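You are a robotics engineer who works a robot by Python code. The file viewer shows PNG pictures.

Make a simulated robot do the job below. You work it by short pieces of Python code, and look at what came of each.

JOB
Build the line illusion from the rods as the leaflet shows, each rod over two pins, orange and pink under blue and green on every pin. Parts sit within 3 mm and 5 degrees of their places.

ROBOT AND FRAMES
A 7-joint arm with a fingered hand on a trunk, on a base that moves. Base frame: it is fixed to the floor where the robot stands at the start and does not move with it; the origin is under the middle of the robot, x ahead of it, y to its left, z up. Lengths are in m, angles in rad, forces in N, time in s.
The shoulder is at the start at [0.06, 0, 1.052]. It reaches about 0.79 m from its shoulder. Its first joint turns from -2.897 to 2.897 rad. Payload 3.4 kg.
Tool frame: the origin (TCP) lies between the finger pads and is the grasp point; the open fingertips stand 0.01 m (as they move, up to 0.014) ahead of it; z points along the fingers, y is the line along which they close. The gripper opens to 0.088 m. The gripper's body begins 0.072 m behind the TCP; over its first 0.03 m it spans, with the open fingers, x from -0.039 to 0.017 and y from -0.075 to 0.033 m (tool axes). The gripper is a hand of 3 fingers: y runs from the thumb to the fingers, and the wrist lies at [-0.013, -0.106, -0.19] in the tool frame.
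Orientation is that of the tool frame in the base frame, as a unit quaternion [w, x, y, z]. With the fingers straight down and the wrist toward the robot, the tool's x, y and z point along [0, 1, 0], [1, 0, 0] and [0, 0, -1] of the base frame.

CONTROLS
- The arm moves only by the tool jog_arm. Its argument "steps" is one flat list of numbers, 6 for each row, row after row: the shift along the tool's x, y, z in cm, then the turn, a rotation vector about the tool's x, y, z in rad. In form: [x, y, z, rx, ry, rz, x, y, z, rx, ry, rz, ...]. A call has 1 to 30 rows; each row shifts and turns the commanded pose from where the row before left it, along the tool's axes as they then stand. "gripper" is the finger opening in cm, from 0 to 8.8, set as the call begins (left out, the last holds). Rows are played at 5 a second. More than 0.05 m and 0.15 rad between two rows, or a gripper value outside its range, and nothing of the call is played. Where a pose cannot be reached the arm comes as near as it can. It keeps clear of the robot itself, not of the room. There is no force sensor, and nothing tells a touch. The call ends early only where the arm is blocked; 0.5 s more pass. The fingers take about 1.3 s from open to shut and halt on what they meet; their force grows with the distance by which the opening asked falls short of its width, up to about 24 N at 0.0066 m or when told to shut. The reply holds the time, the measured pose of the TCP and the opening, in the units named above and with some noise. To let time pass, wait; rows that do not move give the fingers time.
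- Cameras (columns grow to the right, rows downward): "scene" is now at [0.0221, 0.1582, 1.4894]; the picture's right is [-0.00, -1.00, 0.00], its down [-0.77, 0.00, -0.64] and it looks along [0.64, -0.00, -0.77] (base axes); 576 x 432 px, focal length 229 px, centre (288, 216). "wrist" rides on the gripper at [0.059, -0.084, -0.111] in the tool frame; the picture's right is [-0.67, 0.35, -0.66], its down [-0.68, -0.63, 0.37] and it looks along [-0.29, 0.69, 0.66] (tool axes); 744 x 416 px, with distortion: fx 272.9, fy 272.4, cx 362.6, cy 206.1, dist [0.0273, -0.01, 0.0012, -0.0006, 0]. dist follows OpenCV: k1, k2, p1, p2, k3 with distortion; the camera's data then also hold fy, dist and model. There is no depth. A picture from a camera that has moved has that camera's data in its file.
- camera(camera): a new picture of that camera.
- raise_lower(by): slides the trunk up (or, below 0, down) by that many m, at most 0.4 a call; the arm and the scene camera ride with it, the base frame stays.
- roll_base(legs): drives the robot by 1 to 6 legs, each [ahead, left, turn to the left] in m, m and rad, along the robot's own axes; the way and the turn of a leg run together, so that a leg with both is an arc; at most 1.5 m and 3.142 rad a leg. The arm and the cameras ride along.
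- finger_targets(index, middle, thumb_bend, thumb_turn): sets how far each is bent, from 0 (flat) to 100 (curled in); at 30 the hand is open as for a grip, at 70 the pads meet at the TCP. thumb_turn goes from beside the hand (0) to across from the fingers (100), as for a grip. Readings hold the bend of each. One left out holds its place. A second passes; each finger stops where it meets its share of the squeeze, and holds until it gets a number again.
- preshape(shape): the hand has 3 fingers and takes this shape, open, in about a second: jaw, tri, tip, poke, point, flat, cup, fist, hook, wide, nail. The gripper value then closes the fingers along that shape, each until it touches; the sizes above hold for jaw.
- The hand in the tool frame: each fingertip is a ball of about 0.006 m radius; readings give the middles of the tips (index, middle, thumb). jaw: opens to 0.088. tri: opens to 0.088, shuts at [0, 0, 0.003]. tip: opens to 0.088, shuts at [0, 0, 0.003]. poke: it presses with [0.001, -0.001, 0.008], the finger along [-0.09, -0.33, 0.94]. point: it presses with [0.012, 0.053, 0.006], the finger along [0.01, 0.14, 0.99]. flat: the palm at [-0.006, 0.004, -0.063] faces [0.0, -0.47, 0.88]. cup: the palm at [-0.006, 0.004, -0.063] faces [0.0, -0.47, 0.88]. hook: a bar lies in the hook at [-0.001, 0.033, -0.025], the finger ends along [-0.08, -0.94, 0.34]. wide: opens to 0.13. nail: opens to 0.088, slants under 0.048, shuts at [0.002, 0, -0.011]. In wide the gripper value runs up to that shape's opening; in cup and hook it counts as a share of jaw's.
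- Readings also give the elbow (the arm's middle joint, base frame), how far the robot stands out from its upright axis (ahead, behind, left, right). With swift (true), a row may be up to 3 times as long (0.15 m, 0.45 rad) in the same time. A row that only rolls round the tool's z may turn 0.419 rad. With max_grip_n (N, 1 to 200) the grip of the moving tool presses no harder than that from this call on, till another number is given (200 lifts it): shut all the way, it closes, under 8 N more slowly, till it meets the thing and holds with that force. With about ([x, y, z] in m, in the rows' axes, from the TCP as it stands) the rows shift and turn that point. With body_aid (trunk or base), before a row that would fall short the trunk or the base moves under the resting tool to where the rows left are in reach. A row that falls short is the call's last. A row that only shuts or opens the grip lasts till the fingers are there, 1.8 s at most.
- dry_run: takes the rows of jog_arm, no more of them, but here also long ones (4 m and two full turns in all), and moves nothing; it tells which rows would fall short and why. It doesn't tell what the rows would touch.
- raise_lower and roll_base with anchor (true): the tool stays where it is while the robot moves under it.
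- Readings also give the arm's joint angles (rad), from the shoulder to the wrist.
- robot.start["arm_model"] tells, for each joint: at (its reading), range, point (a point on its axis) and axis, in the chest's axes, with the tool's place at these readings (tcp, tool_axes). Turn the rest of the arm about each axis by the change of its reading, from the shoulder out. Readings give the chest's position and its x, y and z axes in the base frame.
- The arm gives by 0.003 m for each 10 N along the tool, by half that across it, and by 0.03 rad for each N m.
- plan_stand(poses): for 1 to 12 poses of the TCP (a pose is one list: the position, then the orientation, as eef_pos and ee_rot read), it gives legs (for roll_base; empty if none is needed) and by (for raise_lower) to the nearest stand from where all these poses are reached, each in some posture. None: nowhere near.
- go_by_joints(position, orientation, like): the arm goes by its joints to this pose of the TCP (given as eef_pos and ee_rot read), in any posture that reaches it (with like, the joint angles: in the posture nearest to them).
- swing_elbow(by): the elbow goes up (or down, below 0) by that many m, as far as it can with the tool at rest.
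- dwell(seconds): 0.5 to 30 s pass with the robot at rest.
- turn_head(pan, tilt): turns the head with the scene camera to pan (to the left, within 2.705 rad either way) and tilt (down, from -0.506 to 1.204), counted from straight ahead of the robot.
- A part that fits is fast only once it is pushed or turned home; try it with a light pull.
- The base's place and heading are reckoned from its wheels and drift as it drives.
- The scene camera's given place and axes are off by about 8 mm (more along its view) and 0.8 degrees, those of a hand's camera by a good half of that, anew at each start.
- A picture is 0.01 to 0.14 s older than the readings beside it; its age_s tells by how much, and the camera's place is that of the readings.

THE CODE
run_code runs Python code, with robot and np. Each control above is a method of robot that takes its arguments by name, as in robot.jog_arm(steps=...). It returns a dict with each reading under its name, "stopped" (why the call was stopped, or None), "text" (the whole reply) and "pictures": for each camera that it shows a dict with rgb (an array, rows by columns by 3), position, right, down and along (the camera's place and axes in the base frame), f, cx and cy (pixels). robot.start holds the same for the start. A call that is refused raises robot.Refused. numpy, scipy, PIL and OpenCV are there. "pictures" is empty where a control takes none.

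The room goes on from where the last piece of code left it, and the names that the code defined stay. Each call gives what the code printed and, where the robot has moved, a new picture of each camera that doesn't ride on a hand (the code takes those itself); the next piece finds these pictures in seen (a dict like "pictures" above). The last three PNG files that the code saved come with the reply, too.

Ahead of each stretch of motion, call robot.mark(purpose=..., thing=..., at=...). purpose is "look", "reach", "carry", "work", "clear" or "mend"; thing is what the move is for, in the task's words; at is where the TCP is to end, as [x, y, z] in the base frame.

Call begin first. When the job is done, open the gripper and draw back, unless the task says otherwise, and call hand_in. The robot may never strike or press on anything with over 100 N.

Request:
begin()

```text
The code runs in /workdir/runs/start0.
clock: 0.0
eef_pos: [0.2108, -0.2667, 1.0878]
ee_rot: [0.001, 0.707, 0.708, -0.001]
finger_gap: 0.0876
shape: jaw
bend: [30.0, 30.0, 30.0, 97.0]
fingertips: [[0.0049, 0.0493, 0.0021], [-0.0089, 0.05, 0.0031], [-0.0001, -0.0501, 0.001]]
joint angles: [1.203, -0.241, -0.176, 2.032, 0.621, 1.269, -1.545]
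elbow: [0.0452, 0.0264, 1.3146]
trunk travel left (down, up): [-0.525, 0.065]
robot x, y, heading: [-0.0035, 0.0024, -0.002]
stands out: [0.275, 0.245, 0.237, 0.315]
chest position: [-0.0005, -0.0002, 1.0511]
chest axes: [[1.0, 0.0, 0.0008], [0.0, 1.0, -0.0003], [-0.0008, 0.0003, 1.0]]
head pan, tilt: [-0.002, 0.878]
at 0 s; pictures: scene
```

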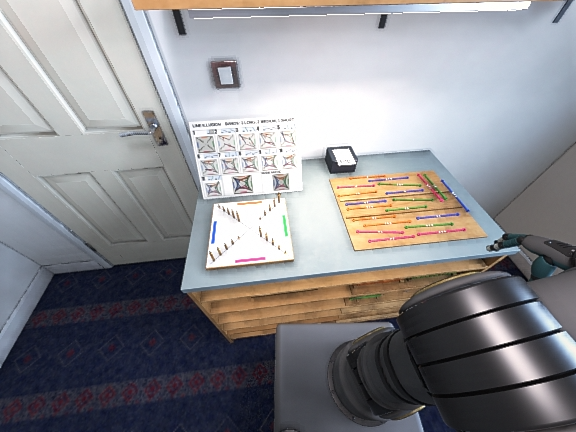

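```python
from PIL import Image
import cv2, json
print(robot.start.keys())
for k,v in robot.start.items():
    if k not in('pictures','text'): print(k,v)
p=robot.start['pictures']['scene']
print({k:v for k,v in p.items() if k!='rgb'})
im=Image.fromarray(p['rgb'])
im.crop((170,100,330,290)).resize((1120,1330),Image.LANCZOS).save('a.png')
im.crop((310,130,510,270)).resize((1400,980),Image.LANCZOS).save('b.png')
w=robot.camera(camera='wrist')
print(w.keys())
pw=w['pictures']['wrist']
print({k:v for k,v in pw.items() if k!='rgb'})
Image.fromarray(pw['rgb']).resize((1488,832),Image.LANCZOS).save('c.png')
```

```text
dict_keys(['stopped', 'text', 'clock', 'eef_pos', 'ee_rot', 'finger_gap', 'shape', 'bend', 'fingertips', 'joint angles', 'elbow', 'trunk travel left (down, up)', 'robot x, y, heading', 'stands out', 'chest position', 'chest axes', 'head pan, tilt', 'pictures', 'arm_model'])
stopped None
clock 0.0
eef_pos [0.2108, -0.2667, 1.0878]
ee_rot [0.001, 0.707, 0.708, -0.001]
finger_gap 0.0876
shape jaw
bend [30.0, 30.0, 30.0, 97.0]
fingertips [[0.0049, 0.0493, 0.0021], [-0.0089, 0.05, 0.0031], [-0.0001, -0.0501, 0.001]]
joint angles [1.203, -0.241, -0.176, 2.032, 0.621, 1.269, -1.545]
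elbow [0.0452, 0.0264, 1.3146]
trunk travel left (down, up) [-0.525, 0.065]
robot x, y, heading [-0.0035, 0.0024, -0.002]
stands out [0.275, 0.245, 0.237, 0.315]
chest position [-0.0005, -0.0002, 1.0511]
chest axes [[1.0, 0.0, 0.0008], [0.0, 1.0, -0.0003], [-0.0008, 0.0003, 1.0]]
head pan, tilt [-0.002, 0.878]
arm_model {'at': [1.20253, -0.24086, -0.17698, 2.03121, 0.62116, 1.26973, -1.54497], 'range': [[-2.86234, 2.86234], [-1.46608, 2.05949], [-2.56563, 2.56563], [0.03491, 2.56563], [-2.86234, 2.86234], [-2.00713, 2.00713], [-3.00197, 3.00197]], 'point': [[0.0608, -0.0002, -0.1532], [0.0609, -0.0003, 0.0003], [0.0543, 0.0171, 0.0762], [0.0449, 0.0249, 0.2612], [0.0648, -0.0777, 0.2726], [0.1069, -0.2793, 0.2258], [0.1489, -0.2793, 0.1698]], 'axis': [[-0.0008, 0.0003, -1.0], [0.933, 0.3599, -0.0007], [-0.085, 0.2223, 0.9713], [0.98, 0.1948, 0.0412], [0.1991, -0.9546, -0.2216], [0.7991, 0.0272, 0.6006], [0.6008, 0.0002, -0.7994]], 'slides': [False, False, False, False, False, False, False], 'tcp': [0.2125, -0.2667, 0.0358], 'tool_axes': [[-0.0012, 1.0, -0.0007], [1.0, 0.0012, -0.0013], [-0.0013, -0.0007, -1.0]]}
{'position': array([0.0221, 0.1582, 1.4894]), 'right': array([-2.5e-03, -1.0e+00,  2.0e-04]), 'down': array([-0.7691,  0.0017, -0.6391]), 'along': array([ 0.6391, -0.0018, -0.7692]), 'f': 228.6, 'cx': 288.0, 'cy': 216.0, 'age_s': 0.038}
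dict_keys(['stopped', 'text', 'taken', 'pictures'])
{'position': array([ 0.1263, -0.209 ,  1.1975]), 'right': array([ 0.3469, -0.6698,  0.6565]), 'down': array([-0.629 , -0.6854, -0.3669]), 'along': array([ 0.6957, -0.2857, -0.6591]), 'f': 272.9, 'cx': 362.6, 'cy': 206.1, 'fy': 272.4, 'dist': array([ 0.0273, -0.01  ,  0.0012, -0.0006,  0.    ]), 'model': 'radial', 'age_s': 0.051}
at 0 s; pictures: a.png, b.png, c.png
```

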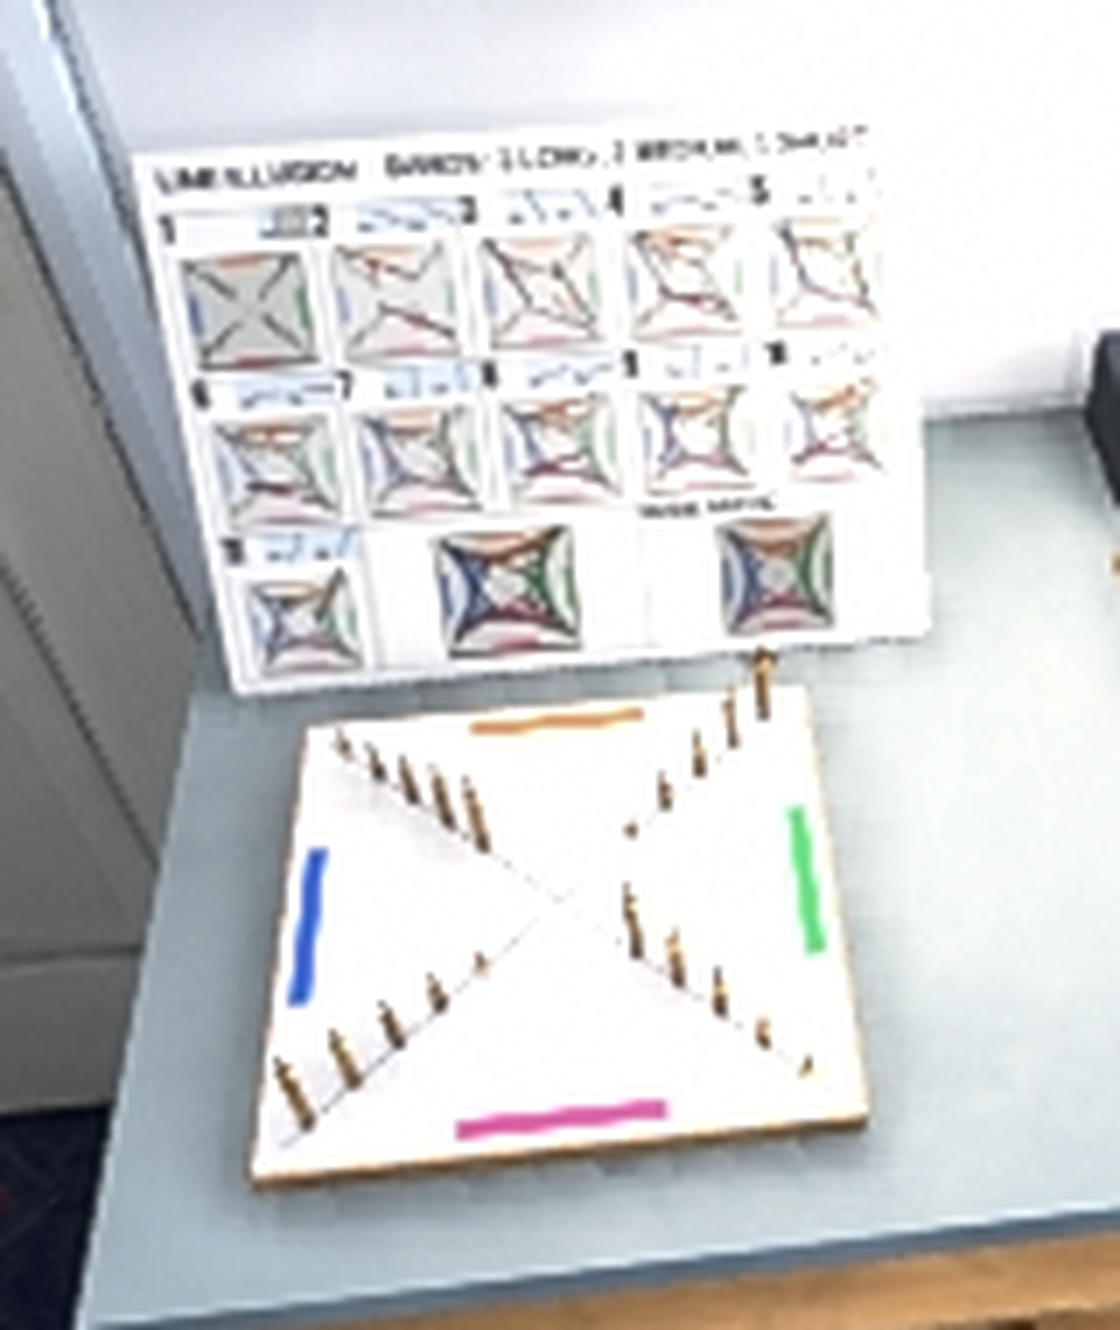

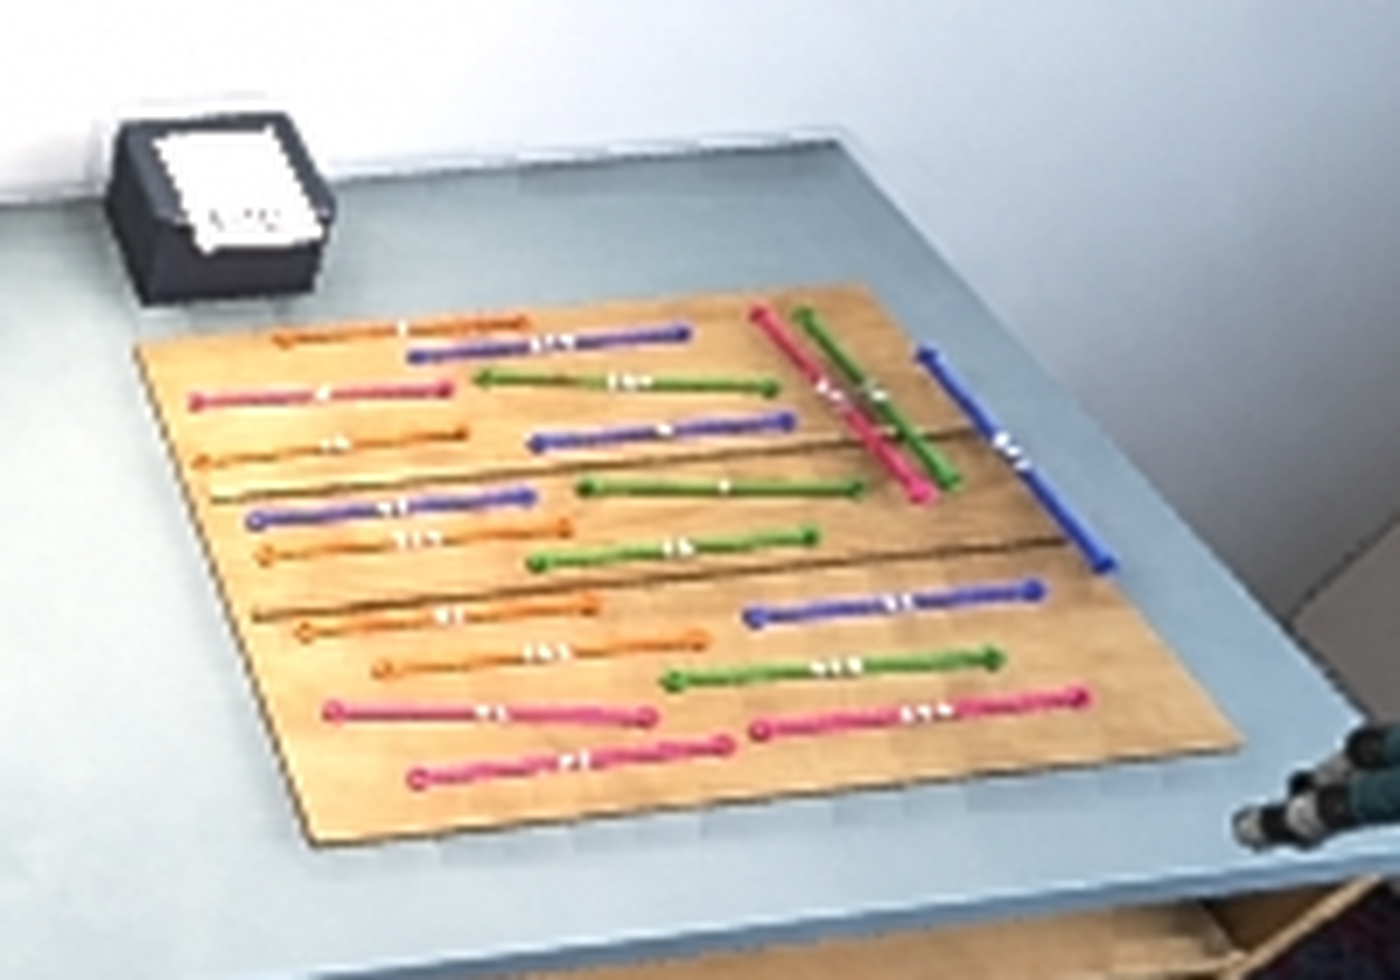

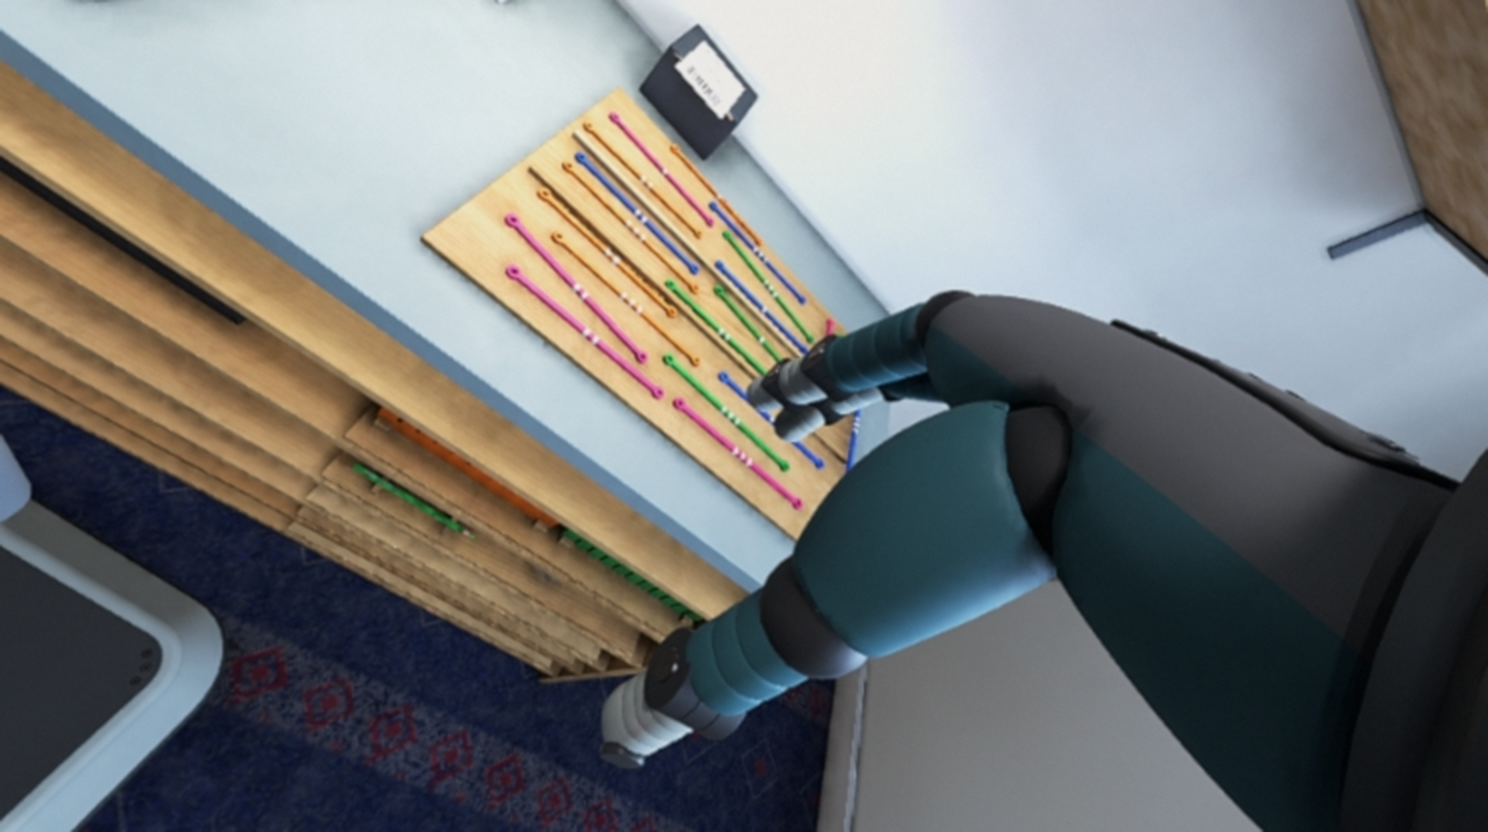

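```python
from scipy.spatial.transform import Rotation as Rot
from scipy.optimize import least_squares
np.set_printoptions(precision=4,suppress=True,linewidth=160)
def Rcam(p):
    R=np.array([p['right'],p['down'],p['along']],float).T
    u,s,vt=np.linalg.svd(R); return u@vt
def Kd(p):
    return np.array([[p['f'],0,p['cx']],[0,p.get('fy',p['f']),p['cy']],[0,0,1.]]), np.array(p.get('dist',np.zeros(5)),float)
def ray(p,uv):
    K,d=Kd(p)
    n=cv2.undistortPoints(np.array(uv,float).reshape(-1,1,2),K,d).reshape(-1,2)
    v=np.c_[n,np.ones(len(n))]@Rcam(p).T
    return v/np.linalg.norm(v,axis=1)[:,None]
def proj(p,X):
    K,d=Kd(p)
    Xc=(np.array(X,float).reshape(-1,3)-p['position'])@Rcam(p)
    return cv2.projectPoints(Xc,np.zeros(3),np.zeros(3),K,d)[0].reshape(-1,2)
def onz(p,uv,z):
    v=ray(p,uv); t=(z-p['position'][2])/v[:,2]
    return p['position']+v*t[:,None]
def tri(obs):
    A=np.zeros((3,3));b=np.zeros(3)
    for p,uv in obs:
        v=ray(p,uv)[0];M=np.eye(3)-np.outer(v,v);A+=M;b+=M@p['position']
    X=np.linalg.solve(A,b)
    return X,[proj(p,X)[0]-uv for p,uv in obs]
def stack(cam,n=8):
    ps=[robot.camera(camera=cam)['pictures'][cam] for i in range(n)]
    q=dict(ps[-1]); q['rgb']=np.mean([x['rgb'].astype(float) for x in ps],0)
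    for k in('position','right','down','along'): q[k]=np.mean([x[k] for x in ps],0)
    q['std']=np.std([x['rgb'].astype(float) for x in ps],0).mean(); q['pstd']=np.std([x['position'] for x in ps],0)
    return q
S0=stack('scene');W0=stack('wrist')
print(S0['std'],W0['std'],S0['pstd'],W0['pstd'])
for a,b in [((355,250.7),(210.5,119)),((329.3,179.3),(310,44)),((310+417/7,130+778/7),(256.5,135.5)),((310+197/7,130+402/7),(307,59)),((310+1080/7,130+697/7),(398.5,251.5))]:
    print(tri([(S0,a),(W0,b)]))
```

```text
0.7160429923746321 5.9909940156282895 [0. 0. 0.] [0. 0. 0.]
(array([ 0.437 , -0.0763,  0.7991]), [array([-0.0383,  0.2077]), array([ 0.4272, -0.2202])])
(array([ 0.8189, -0.0347,  0.7991]), [array([ 0.6035, -1.0965]), array([-2.1198,  0.5893])])
(array([ 0.4768, -0.1361,  0.8007]), [array([ 0.0314, -0.1122]), array([-0.2185,  0.1064])])
(array([ 0.7576, -0.0644,  0.8038]), [array([ 0.395, -0.742]), array([-1.4379,  0.4315])])
(array([ 0.5522, -0.5345,  0.7701]), [array([ 0.6119, -0.5749]), array([-1.2136,  0.1624])])
at 0 s; pictures: none, as the robot has not moved
```

```python
def c7(l): return [(170+a/7,100+b/7) for a,b in l]
print(onz(S0,c7([(252,1180),(866,1118),(805,688),(303,725)]),0.805))
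print('leaflet bottom',onz(S0,c7([(236,695),(932,635)]),0.795))
print('table',onz(S0,[(181,289),(430,150),(520,253),(197,198)],0.795))
def ortho(p,x0,x1,y0,y1,z,res=0.001,interp=cv2.INTER_CUBIC):
    xs=np.arange(x1,x0,-res);ys=np.arange(y1,y0,-res)
    X,Y=np.meshgrid(xs,ys,indexing='ij')
    P=np.stack([X,Y,np.full_like(X,z)],-1).reshape(-1,3)
    uv=proj(p,P).reshape(len(xs),len(ys),2).astype(np.float32)
    dep=((P-p['position'])@Rcam(p))[:,2].reshape(X.shape)
    uv[dep<0.02]=-100
    return np.clip(cv2.remap(p['rgb'].astype(np.float32),uv[...,0],uv[...,1],interp),0,255).astype(np.uint8)
Image.fromarray(ortho(S0,0.25,1.0,-0.75,0.6,0.8)).save('a.png')
Image.fromarray(ortho(W0,0.25,1.0,-0.75,0.6,0.8)).save('b.png')
```

```text
[[0.368  0.4251 0.805 ]
 [0.3998 0.1379 0.805 ]
 [0.6866 0.1689 0.805 ]
 [0.6573 0.461  0.805 ]]
leaflet bottom [[0.6913 0.5107 0.795 ]
 [0.7419 0.0904 0.795 ]]
table [[ 0.3036  0.4913  0.795 ]
 [ 1.0434 -0.5825  0.795 ]
 [ 0.4297 -0.6509  0.795 ]
 [ 0.6988  0.5409  0.795 ]]
at 0 s; pictures: a.png, b.png
```

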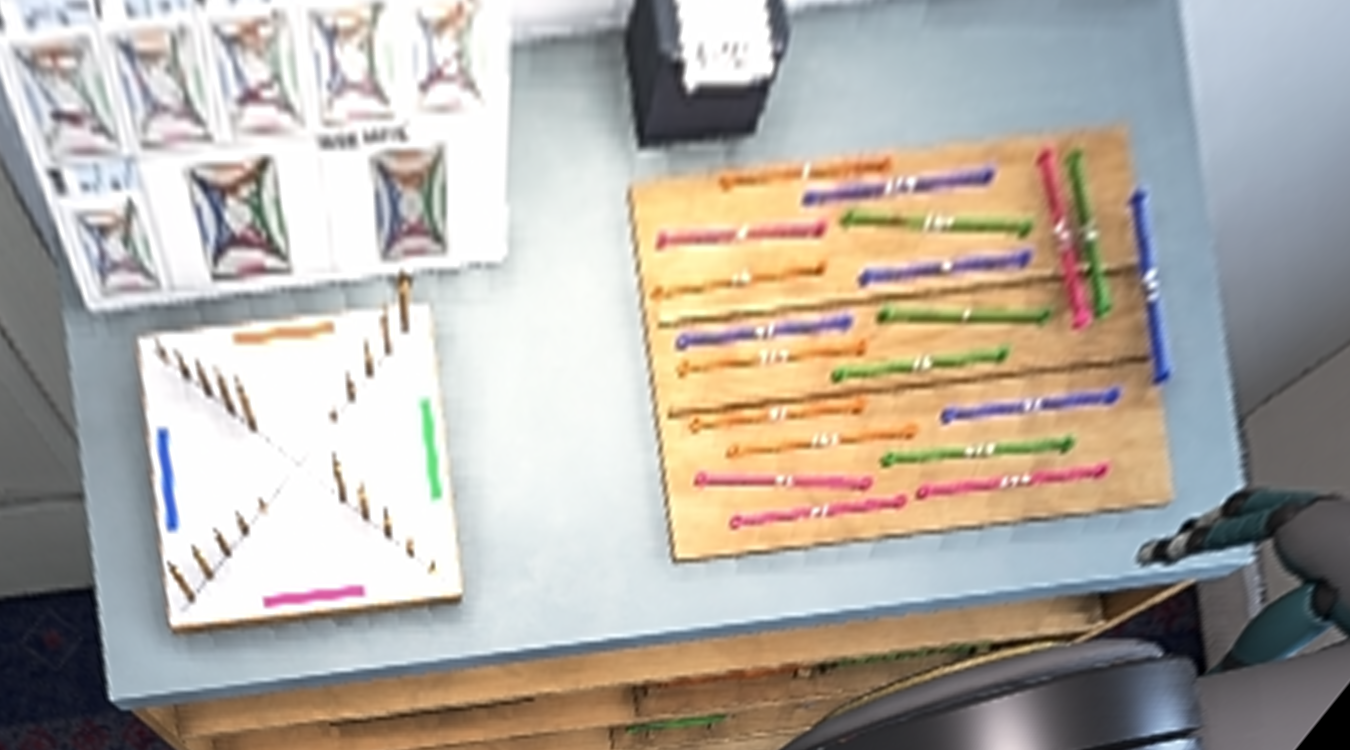

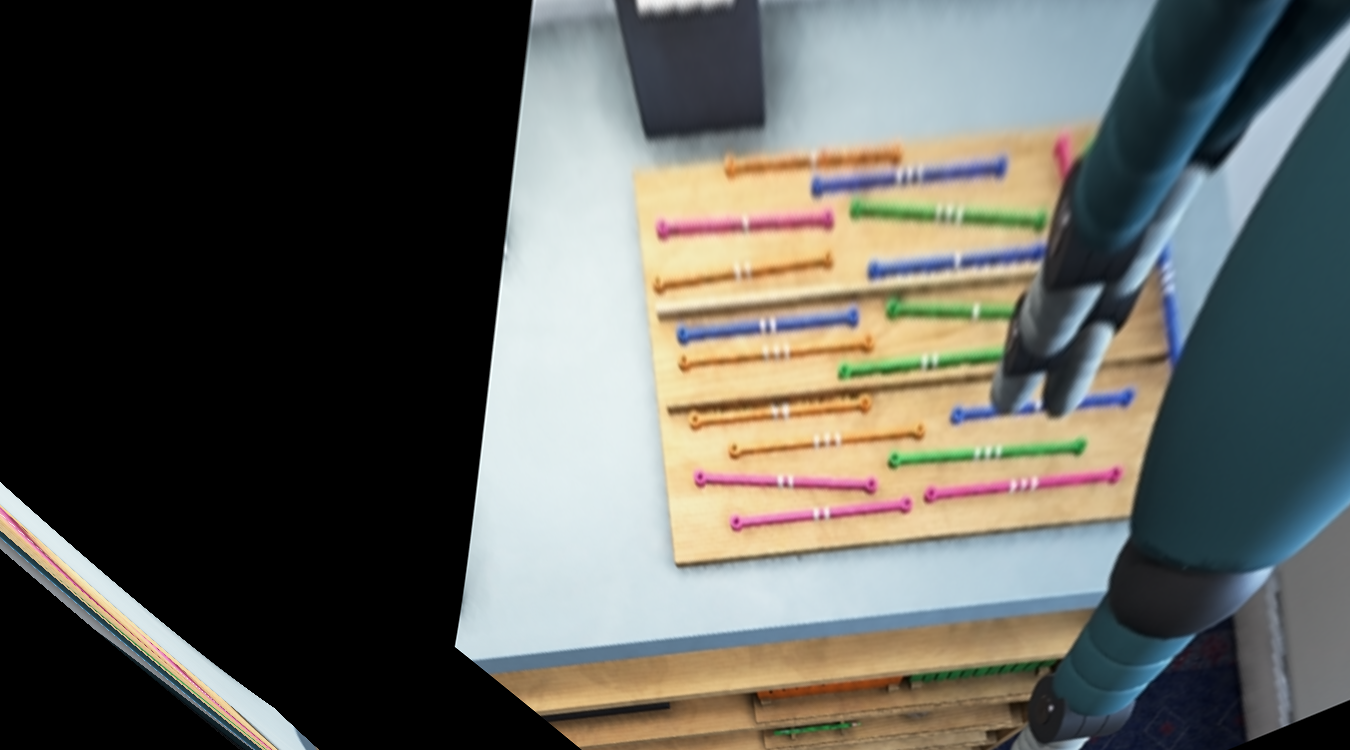

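```python
AM=robot.start['arm_model']
q0=np.array(AM['at']);QR=np.array(AM['range']);PT=np.array(AM['point']);AX=np.array(AM['axis']);AX/=np.linalg.norm(AX,axis=1)[:,None]
T0p=np.array(AM['tcp']);T0R=np.array(AM['tool_axes']).T
u,s,vt=np.linalg.svd(T0R);T0R=u@vt
def fk(q,allpts=False):
    R=np.eye(3);t=np.zeros(3);pts=[]
    for i in range(7):
        pts.append(R@PT[i]+t)
        Ri=Rot.from_rotvec(AX[i]*(q[i]-q0[i])).as_matrix()
        t=t+R@(PT[i]-Ri@PT[i]);R=R@Ri
    if allpts: return np.array(pts)
    return R@T0p+t,R@T0R
for q4 in [0.035,0.2,0.4,0.6,0.8,1.0,1.5,2.0,2.56]:
    q=q0.copy();q[3]=q4;P=fk(q,True);print(q4,np.linalg.norm(P[5]-P[1]))
def Rpsi(psi):
    c,s=np.cos(psi),np.sin(psi)
    return np.array([[-s,c,0],[c,s,0],[0,0,-1.]]).T
def quat(R):
    x=Rot.from_matrix(R).as_quat();return [float(x[3]),float(x[0]),float(x[1]),float(x[2])]
def pose(x,y,z,deg): return [x,y,z]+quat(Rpsi(np.radians(deg)))
sets={'board':[pose(.615,.345,.81,-20),pose(.615,.27,.85,33),pose(.44,.25,.81,-20),pose(.56,.385,.81,123),pose(.48,.385,.85,70),pose(.5,.21,.81,123)],
'far':[pose(.83,-.207,.795,7),pose(.815,-.3,.795,7),pose(.778,-.338,.795,-3)],
'vert':[pose(.762,-.463,.795,-79),pose(.768,-.489,.795,-80),pose(.713,-.551,.795,-83)]}
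sets['b+far']=sets['board']+sets['far'];sets['all']=sets['b+far']+sets['vert']
for k,v in sets.items():
    try: print(k,robot.plan_stand(poses=v)['text'])
    except Exception as e: print(k,e)
Image.fromarray(S0['rgb'].astype(np.uint8)).resize((1728,1296),Image.LANCZOS).save('a.png')
```

```text
0.035 0.5720554215893702
0.2 0.5749502980933623
0.4 0.573255461076151
0.6 0.5658765676774752
0.8 0.5528890901110026
1.0 0.5344260987417622
1.5 0.46569476439159524
2.0 0.3685409305975325
2.56 0.2343008698724581
board legs: None
by: None
far legs: None
by: None
vert legs: [[0.675, -0.9, 0.0]]
by: 0.0
b+far legs: None
by: None
all legs: None
by: None
at 0 s; pictures: scene, a.png
```

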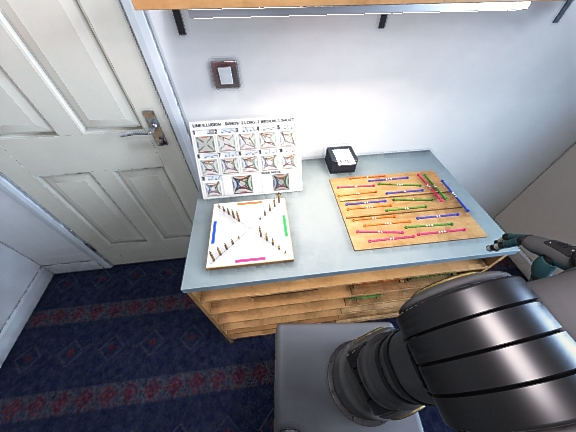

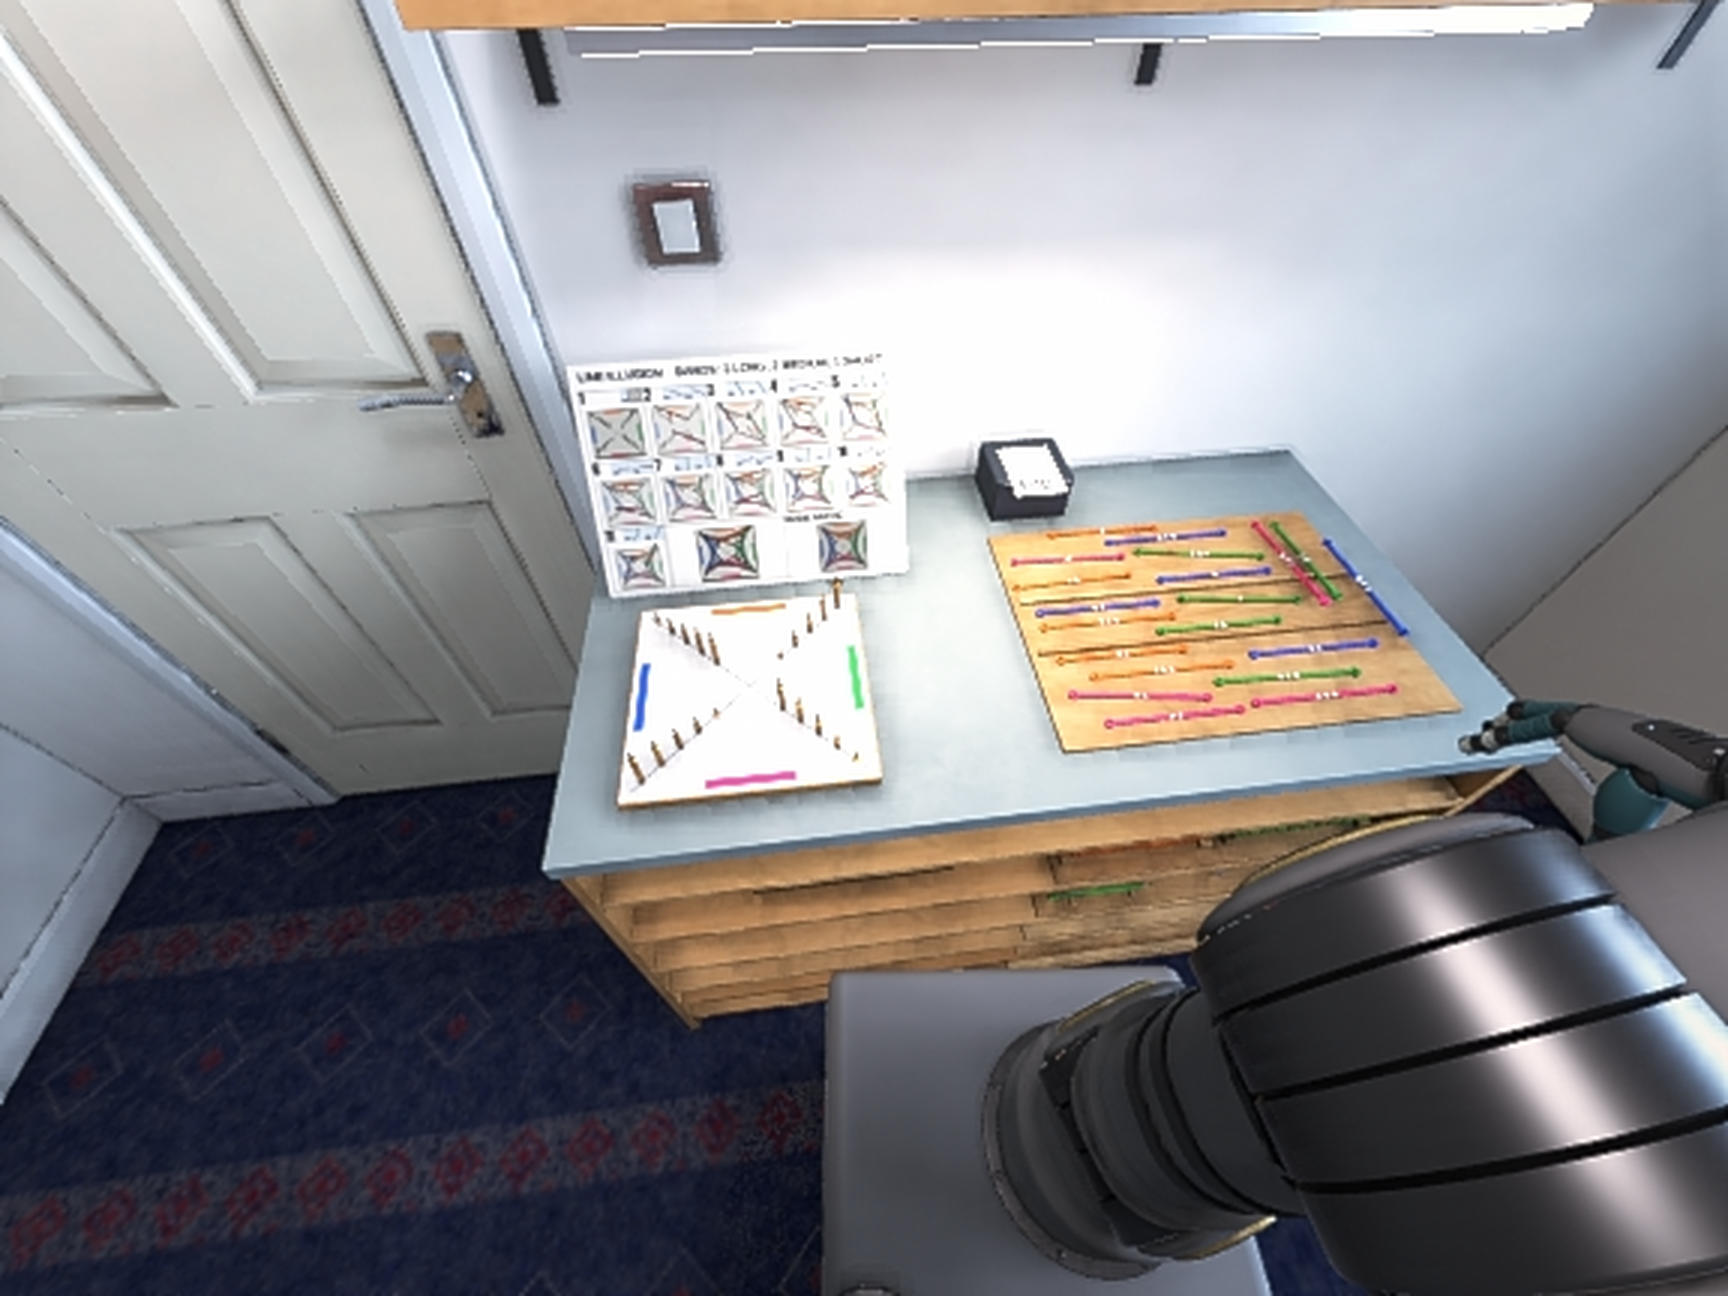

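```python
print('cab floor scene',onz(S0,[(695/3,1026/3),(826/3,1003/3),(1010/3,968/3)],0))
print('cab floor wrist',onz(W0,[(540/2,681/2),(290/2,528/2),(0,385/2)],0))
for z in(0.75,0.8,0.85,0.9): print(z,'chest',onz(S0,[(832/3,972/3),(1175/3,968/3)],z),onz(W0,[(15,250),(0,225)],z))
for z in(0.15,0.2,0.25,0.3,0.35): print(z,'base',onz(W0,[(25,252),(100,303),(111,325),(105,350),(50,416)],z).round(3).tolist())
print('table edge',onz(S0,[(543/3,868/3),(1000/3,812/3),(1440/3,762/3)],0.795),onz(W0,[(0,16),(200,170),(380,293)],0.795))
Image.fromarray(W0['rgb'].astype(np.uint8)).resize((1488,832),Image.LANCZOS).save('a.png')
for k,v in {'g':[pose(.5,.21,.81,90)],'o':[pose(.615,.345,.81,-20)],'o1':[pose(.83,-.207,.795,7)],'o2':[pose(.78,-.207,.795,7)],'o3':[pose(.73,-.207,.795,7)]}.items():
    print(k,robot.plan_stand(poses=v)['text'])
```

```text
cab floor scene [[ 0.3087  0.4844  0.    ]
 [ 0.3485  0.232   0.    ]
 [ 0.4124 -0.1402  0.    ]]
cab floor wrist [[ 0.4342 -0.6562  0.    ]
 [ 0.4059 -0.1159  0.    ]
 [ 0.3471  0.289   0.    ]]
0.75 chest [[ 0.2125  0.1898  0.75  ]
 [ 0.2155 -0.1567  0.75  ]] [[ 0.1743 -0.0799  0.75  ]
 [ 0.1851 -0.0515  0.75  ]]
0.8 chest [[ 0.1996  0.1876  0.8   ]
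 [ 0.2024 -0.1354  0.8   ]] [[ 0.1689 -0.0943  0.8   ]
 [ 0.1786 -0.0691  0.8   ]]
0.85 chest [[ 0.1868  0.1855  0.85  ]
 [ 0.1893 -0.1141  0.85  ]] [[ 0.1636 -0.1087  0.85  ]
 [ 0.172  -0.0867  0.85  ]]
0.9 chest [[ 0.1739  0.1834  0.9   ]
 [ 0.1762 -0.0928  0.9   ]] [[ 0.1582 -0.1232  0.9   ]
 [ 0.1654 -0.1043  0.9   ]]
0.15 base [[0.246, 0.077, 0.15], [0.238, -0.129, 0.15], [0.211, -0.189, 0.15], [0.162, -0.224, 0.15], [0.021, -0.241, 0.15]]
0.2 base [[0.24, 0.064, 0.2], [0.232, -0.132, 0.2], [0.207, -0.19, 0.2], [0.161, -0.223, 0.2], [0.026, -0.239, 0.2]]
0.25 base [[0.234, 0.05, 0.25], [0.227, -0.136, 0.25], [0.203, -0.191, 0.25], [0.159, -0.222, 0.25], [0.031, -0.238, 0.25]]
0.3 base [[0.229, 0.036, 0.3], [0.222, -0.14, 0.3], [0.199, -0.192, 0.3], [0.157, -0.222, 0.3], [0.036, -0.236, 0.3]]
0.35 base [[0.223, 0.023, 0.35], [0.217, -0.144, 0.35], [0.195, -0.193, 0.35], [0.156, -0.221, 0.35], [0.041, -0.235, 0.35]]
table edge [[ 0.3026  0.4909  0.795 ]
 [ 0.3646  0.0078  0.795 ]
 [ 0.4261 -0.5094  0.795 ]] [[ 0.3412  0.1304  0.795 ]
 [ 0.3577 -0.1284  0.795 ]
 [ 0.4103 -0.5085  0.795 ]]
g legs: [[0.075, 0.0, 0.0]]
by: 0.0
o legs: [[0.0, 0.3, 0.0]]
by: 0.0
o1 legs: None
by: None
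o2 legs: [[0.075, -0.225, 0.0]]
by: 0.0
o3 legs: [[0.075, -0.225, 0.0]]
by: 0.0
at 0 s; pictures: scene, a.png
```

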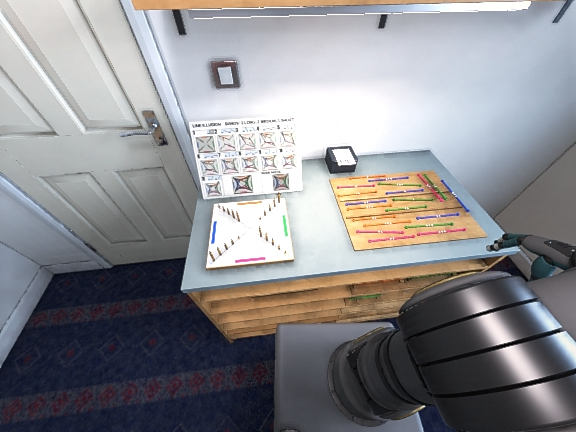

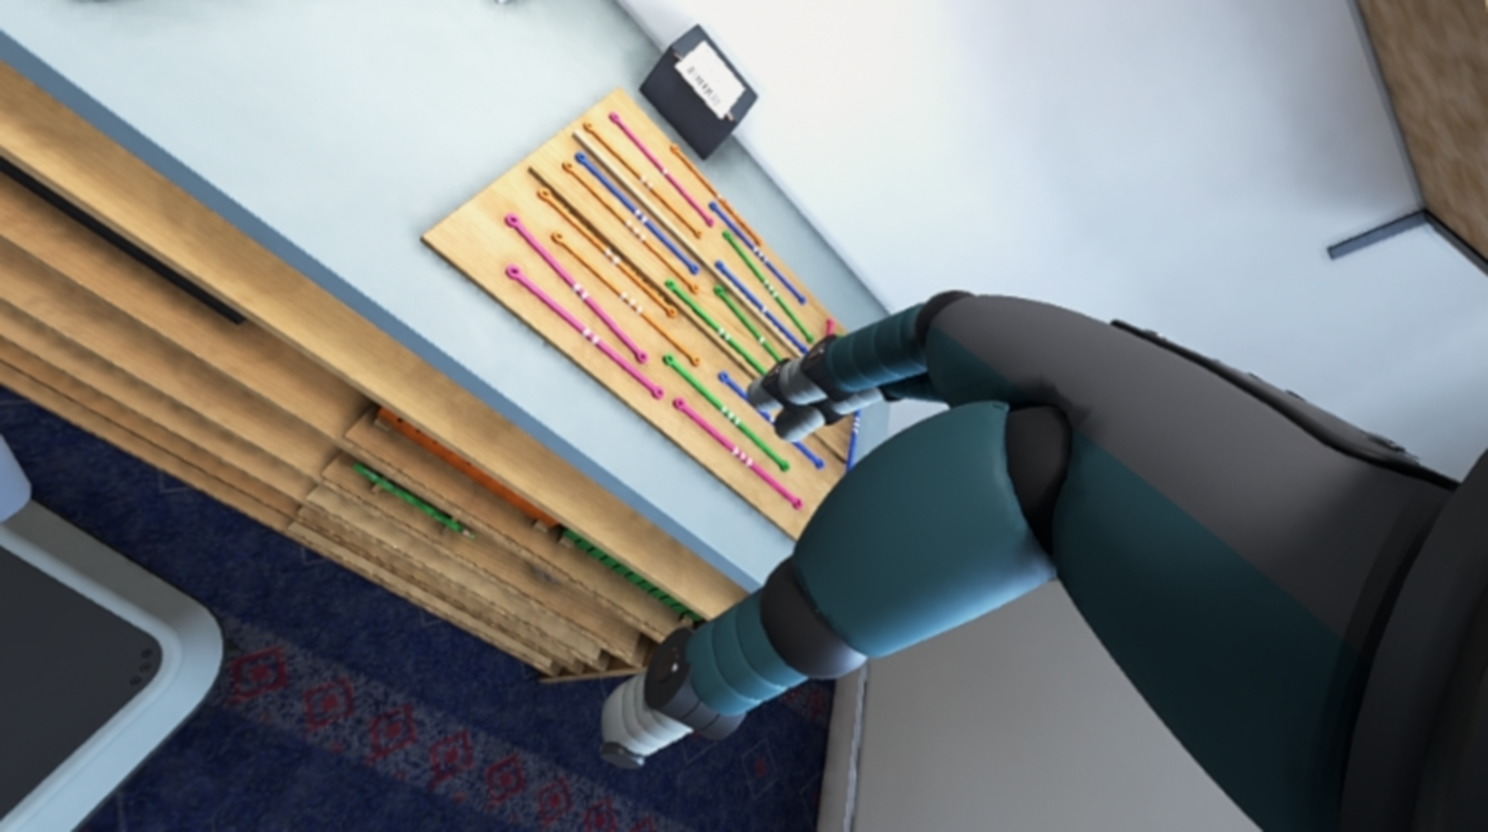

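```python
LOG=[]
def rec(r,tag=''):
    LOG.append((tag,{k:v for k,v in r.items() if k not in('pictures',)}))
    return r
robot.mark(purpose='reach',thing='long orange rod',at=[0.56,-0.225,0.80])
r=rec(robot.roll_base(legs=[[0.094,-0.015,0.11]]),'base');print(r['text'])
r=rec(robot.preshape(shape='nail'),'nail');print(r['text'])
S1=stack('scene');W1=stack('wrist')
print({k:v for k,v in W1.items() if k!='rgb'})
print({k:v for k,v in S1.items() if k!='rgb'})
Image.fromarray(W1['rgb'].astype(np.uint8)).resize((1488,832),Image.LANCZOS).save('a.png')
Image.fromarray(ortho(S1,0.25,1.0,-0.75,0.6,0.8)).save('b.png')
```

```text
clock: 1.4
eef_pos: [0.3359, -0.2493, 1.087]
ee_rot: [0.001, 0.664, 0.748, 0.0]
finger_gap: 0.0877
shape: jaw
bend: [30.0, 30.0, 30.0, 97.0]
fingertips: [[0.0049, 0.0493, 0.0021], [-0.0089, 0.05, 0.0031], [-0.0001, -0.0501, 0.001]]
joint angles: [1.203, -0.241, -0.178, 2.032, 0.621, 1.269, -1.546]
elbow: [0.1375, 0.0209, 1.3149]
trunk travel left (down, up): [-0.525, 0.065]
robot x, y, heading: [0.0961, -0.0123, 0.119]
stands out: [0.275, 0.271, 0.269, 0.315]
chest position: [0.0954, -0.0094, 1.0512]
chest axes: [[0.9934, 0.1149, 0.0006], [-0.1149, 0.9934, -0.0002], [-0.0006, 0.0001, 1.0]]
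head pan, tilt: [-0.002, 0.878]
clock: 2.3
eef_pos: [0.3355, -0.2494, 1.0871]
ee_rot: [0.001, 0.664, 0.748, 0.0]
finger_gap: 0.0859
shape: nail
bend: [31.0, 90.0, 30.0, 97.0]
fingertips: [[-0.0001, 0.0482, 0.0017], [-0.0084, -0.0033, -0.0366], [-0.0001, -0.0501, 0.001]]
joint angles: [1.203, -0.241, -0.178, 2.032, 0.621, 1.269, -1.546]
elbow: [0.1375, 0.0209, 1.3149]
trunk travel left (down, up): [-0.525, 0.065]
robot x, y, heading: [0.096, -0.0124, 0.119]
stands out: [0.266, 0.271, 0.269, 0.315]
chest position: [0.0951, -0.0094, 1.0512]
chest axes: [[0.9934, 0.1147, 0.0009], [-0.1147, 0.9934, -0.0002], [-0.0009, 0.0001, 1.0]]
head pan, tilt: [-0.002, 0.878]
{'position': array([ 0.2449, -0.2009,  1.1969]), 'right': array([ 0.4241, -0.6241,  0.6564]), 'down': array([-0.5455, -0.7545, -0.3648]), 'along': array([ 0.7229, -0.2033, -0.6604]), 'f': 272.9, 'cx': 362.6, 'cy': 206.1, 'fy': 272.4, 'dist': array([ 0.0273, -0.01  ,  0.0012, -0.0006,  0.    ]), 'model': 'radial', 'age_s': 0.035, 'std': np.float64(7.080925541494196), 'pstd': array([0., 0., 0.])}
{'position': array([0.0999, 0.1502, 1.4894]), 'right': array([ 0.1122, -0.9937,  0.0002]), 'down': array([-0.7643, -0.0865, -0.6391]), 'along': array([ 0.6351,  0.0715, -0.7692]), 'f': 228.6, 'cx': 288.0, 'cy': 216.0, 'age_s': 0.054, 'std': np.float64(0.7195306686928111), 'pstd': array([0., 0., 0.])}
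at 2 s; pictures: scene, a.png, b.png
```

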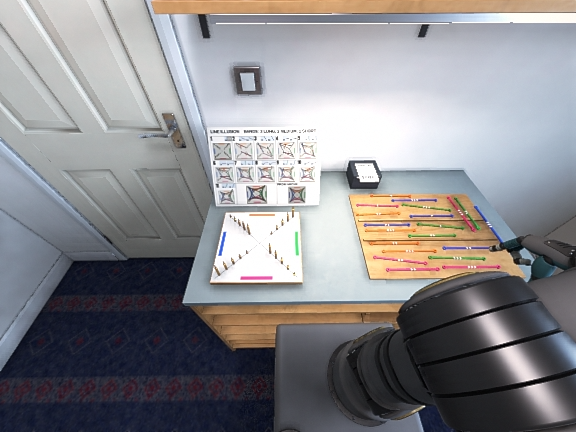

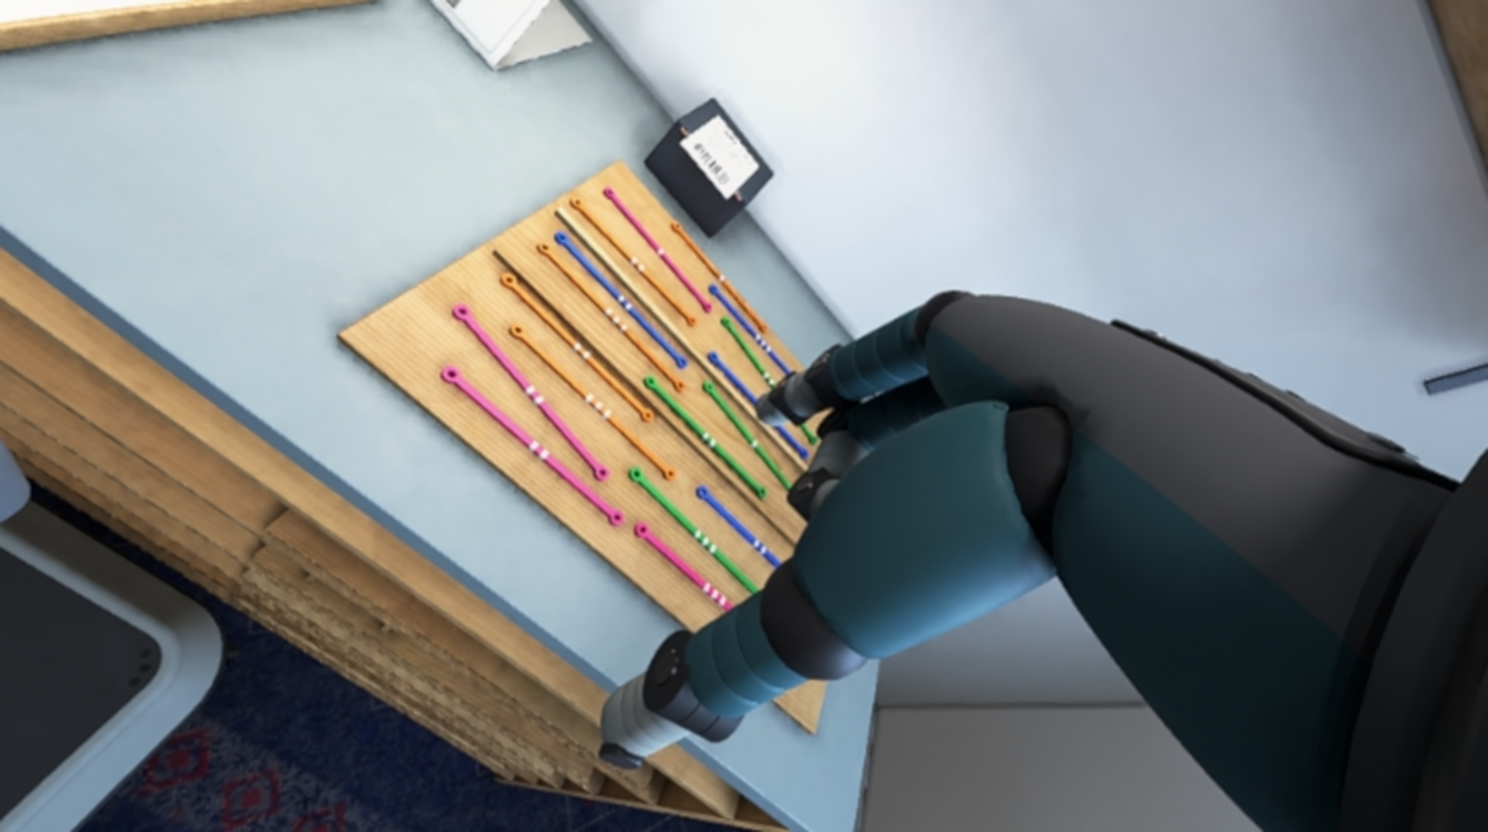

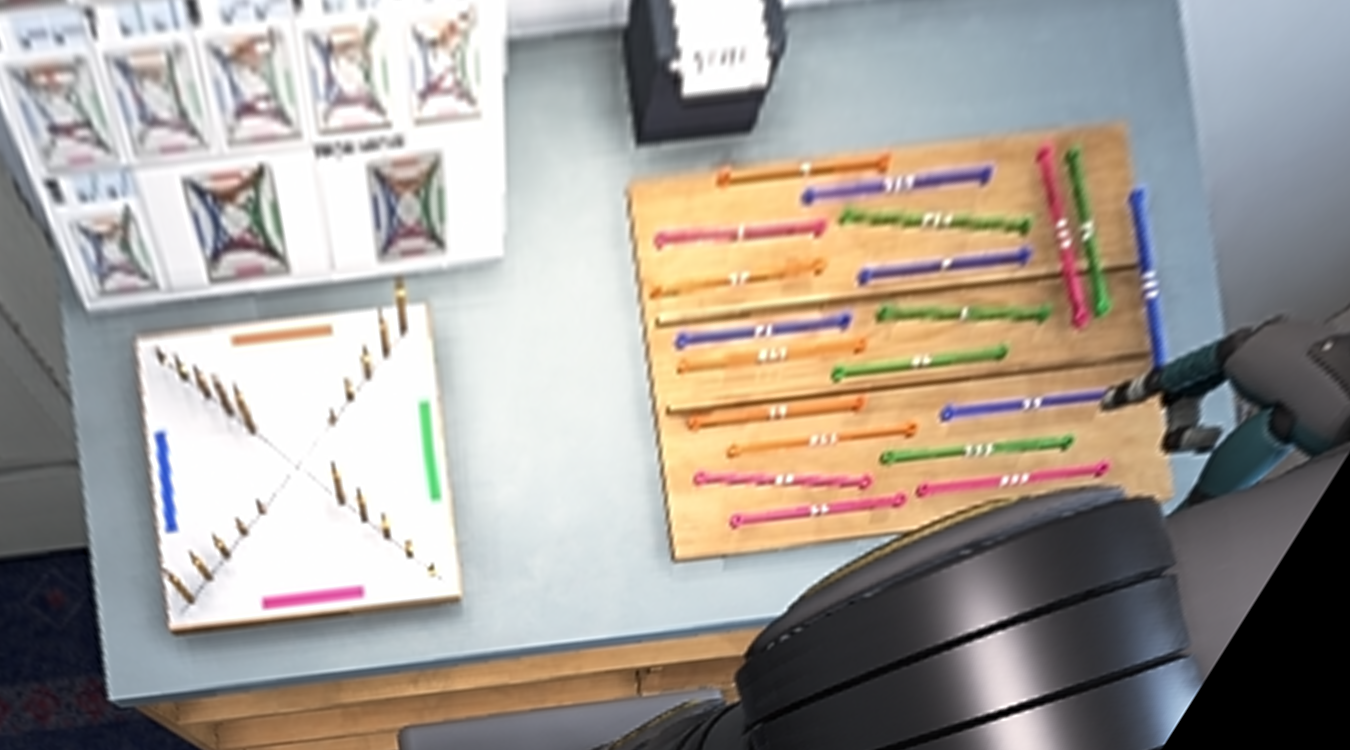

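```python
def Rq(q): return Rot.from_quat([q[1],q[2],q[3],q[0]]).as_matrix()
MOUNT=[]
def addmount(r,w):
    R=Rq(r['ee_rot']);MOUNT.append((R.T@(w['position']-np.array(r['eef_pos'])),R.T@Rcam(w)))
addmount(robot.start,W0);addmount(r,W1)
for m in MOUNT: print(m[0],Rot.from_matrix(m[1]).as_rotvec())
def show(p,box=None,s=3,fn='a.png',pts=None,gam=1.0):
    a=np.clip(p['rgb'] if isinstance(p,dict) else p,0,255).astype(np.float32)
    if box is None: box=(0,0,a.shape[1],a.shape[0])
    x0,y0,x1,y1=[int(b) for b in box];x0=max(x0,0);y0=max(y0,0)
    c=cv2.resize(a[y0:y1,x0:x1],None,fx=s,fy=s,interpolation=cv2.INTER_CUBIC)
    c=(255*(np.clip(c,0,255)/255)**gam).astype(np.uint8).copy()
    if pts is not None:
        for (u,v) in np.array(pts).reshape(-1,2):
            if abs(u)<5000 and abs(v)<5000: cv2.circle(c,(int(round((u-x0+.5)*s-.5)),int(round((v-y0+.5)*s-.5))),1,(255,0,0),-1)
    if fn: Image.fromarray(c).save(fn)
    return c
show(W1,(200,80,420,310),6,'a.png')
one=robot.camera(camera='wrist')['pictures']['wrist']
show(one,(200,80,420,310),6,'b.png')
show(S1,(200,120,330,290),8,'c.png',gam=2)
fr=[robot.camera(camera='wrist')['pictures']['wrist']['rgb'].astype(float) for i in range(6)]
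print([f.mean().round(2) for f in fr],[np.std(f-fr[0]).round(2) for f in fr])
```

```text
[ 0.0575 -0.0844 -0.1099] [-0.7248  0.821   2.2853]
[ 0.0587 -0.0841 -0.11  ] [-0.7259  0.8156  2.2854]
[np.float64(128.49), np.float64(121.4), np.float64(134.98), np.float64(118.65), np.float64(127.77), np.float64(129.72)] [np.float64(0.0), np.float64(3.77), np.float64(3.47), np.float64(5.13), np.float64(1.14), np.float64(1.25)]
at 2 s; pictures: a.png, b.png, c.png
```

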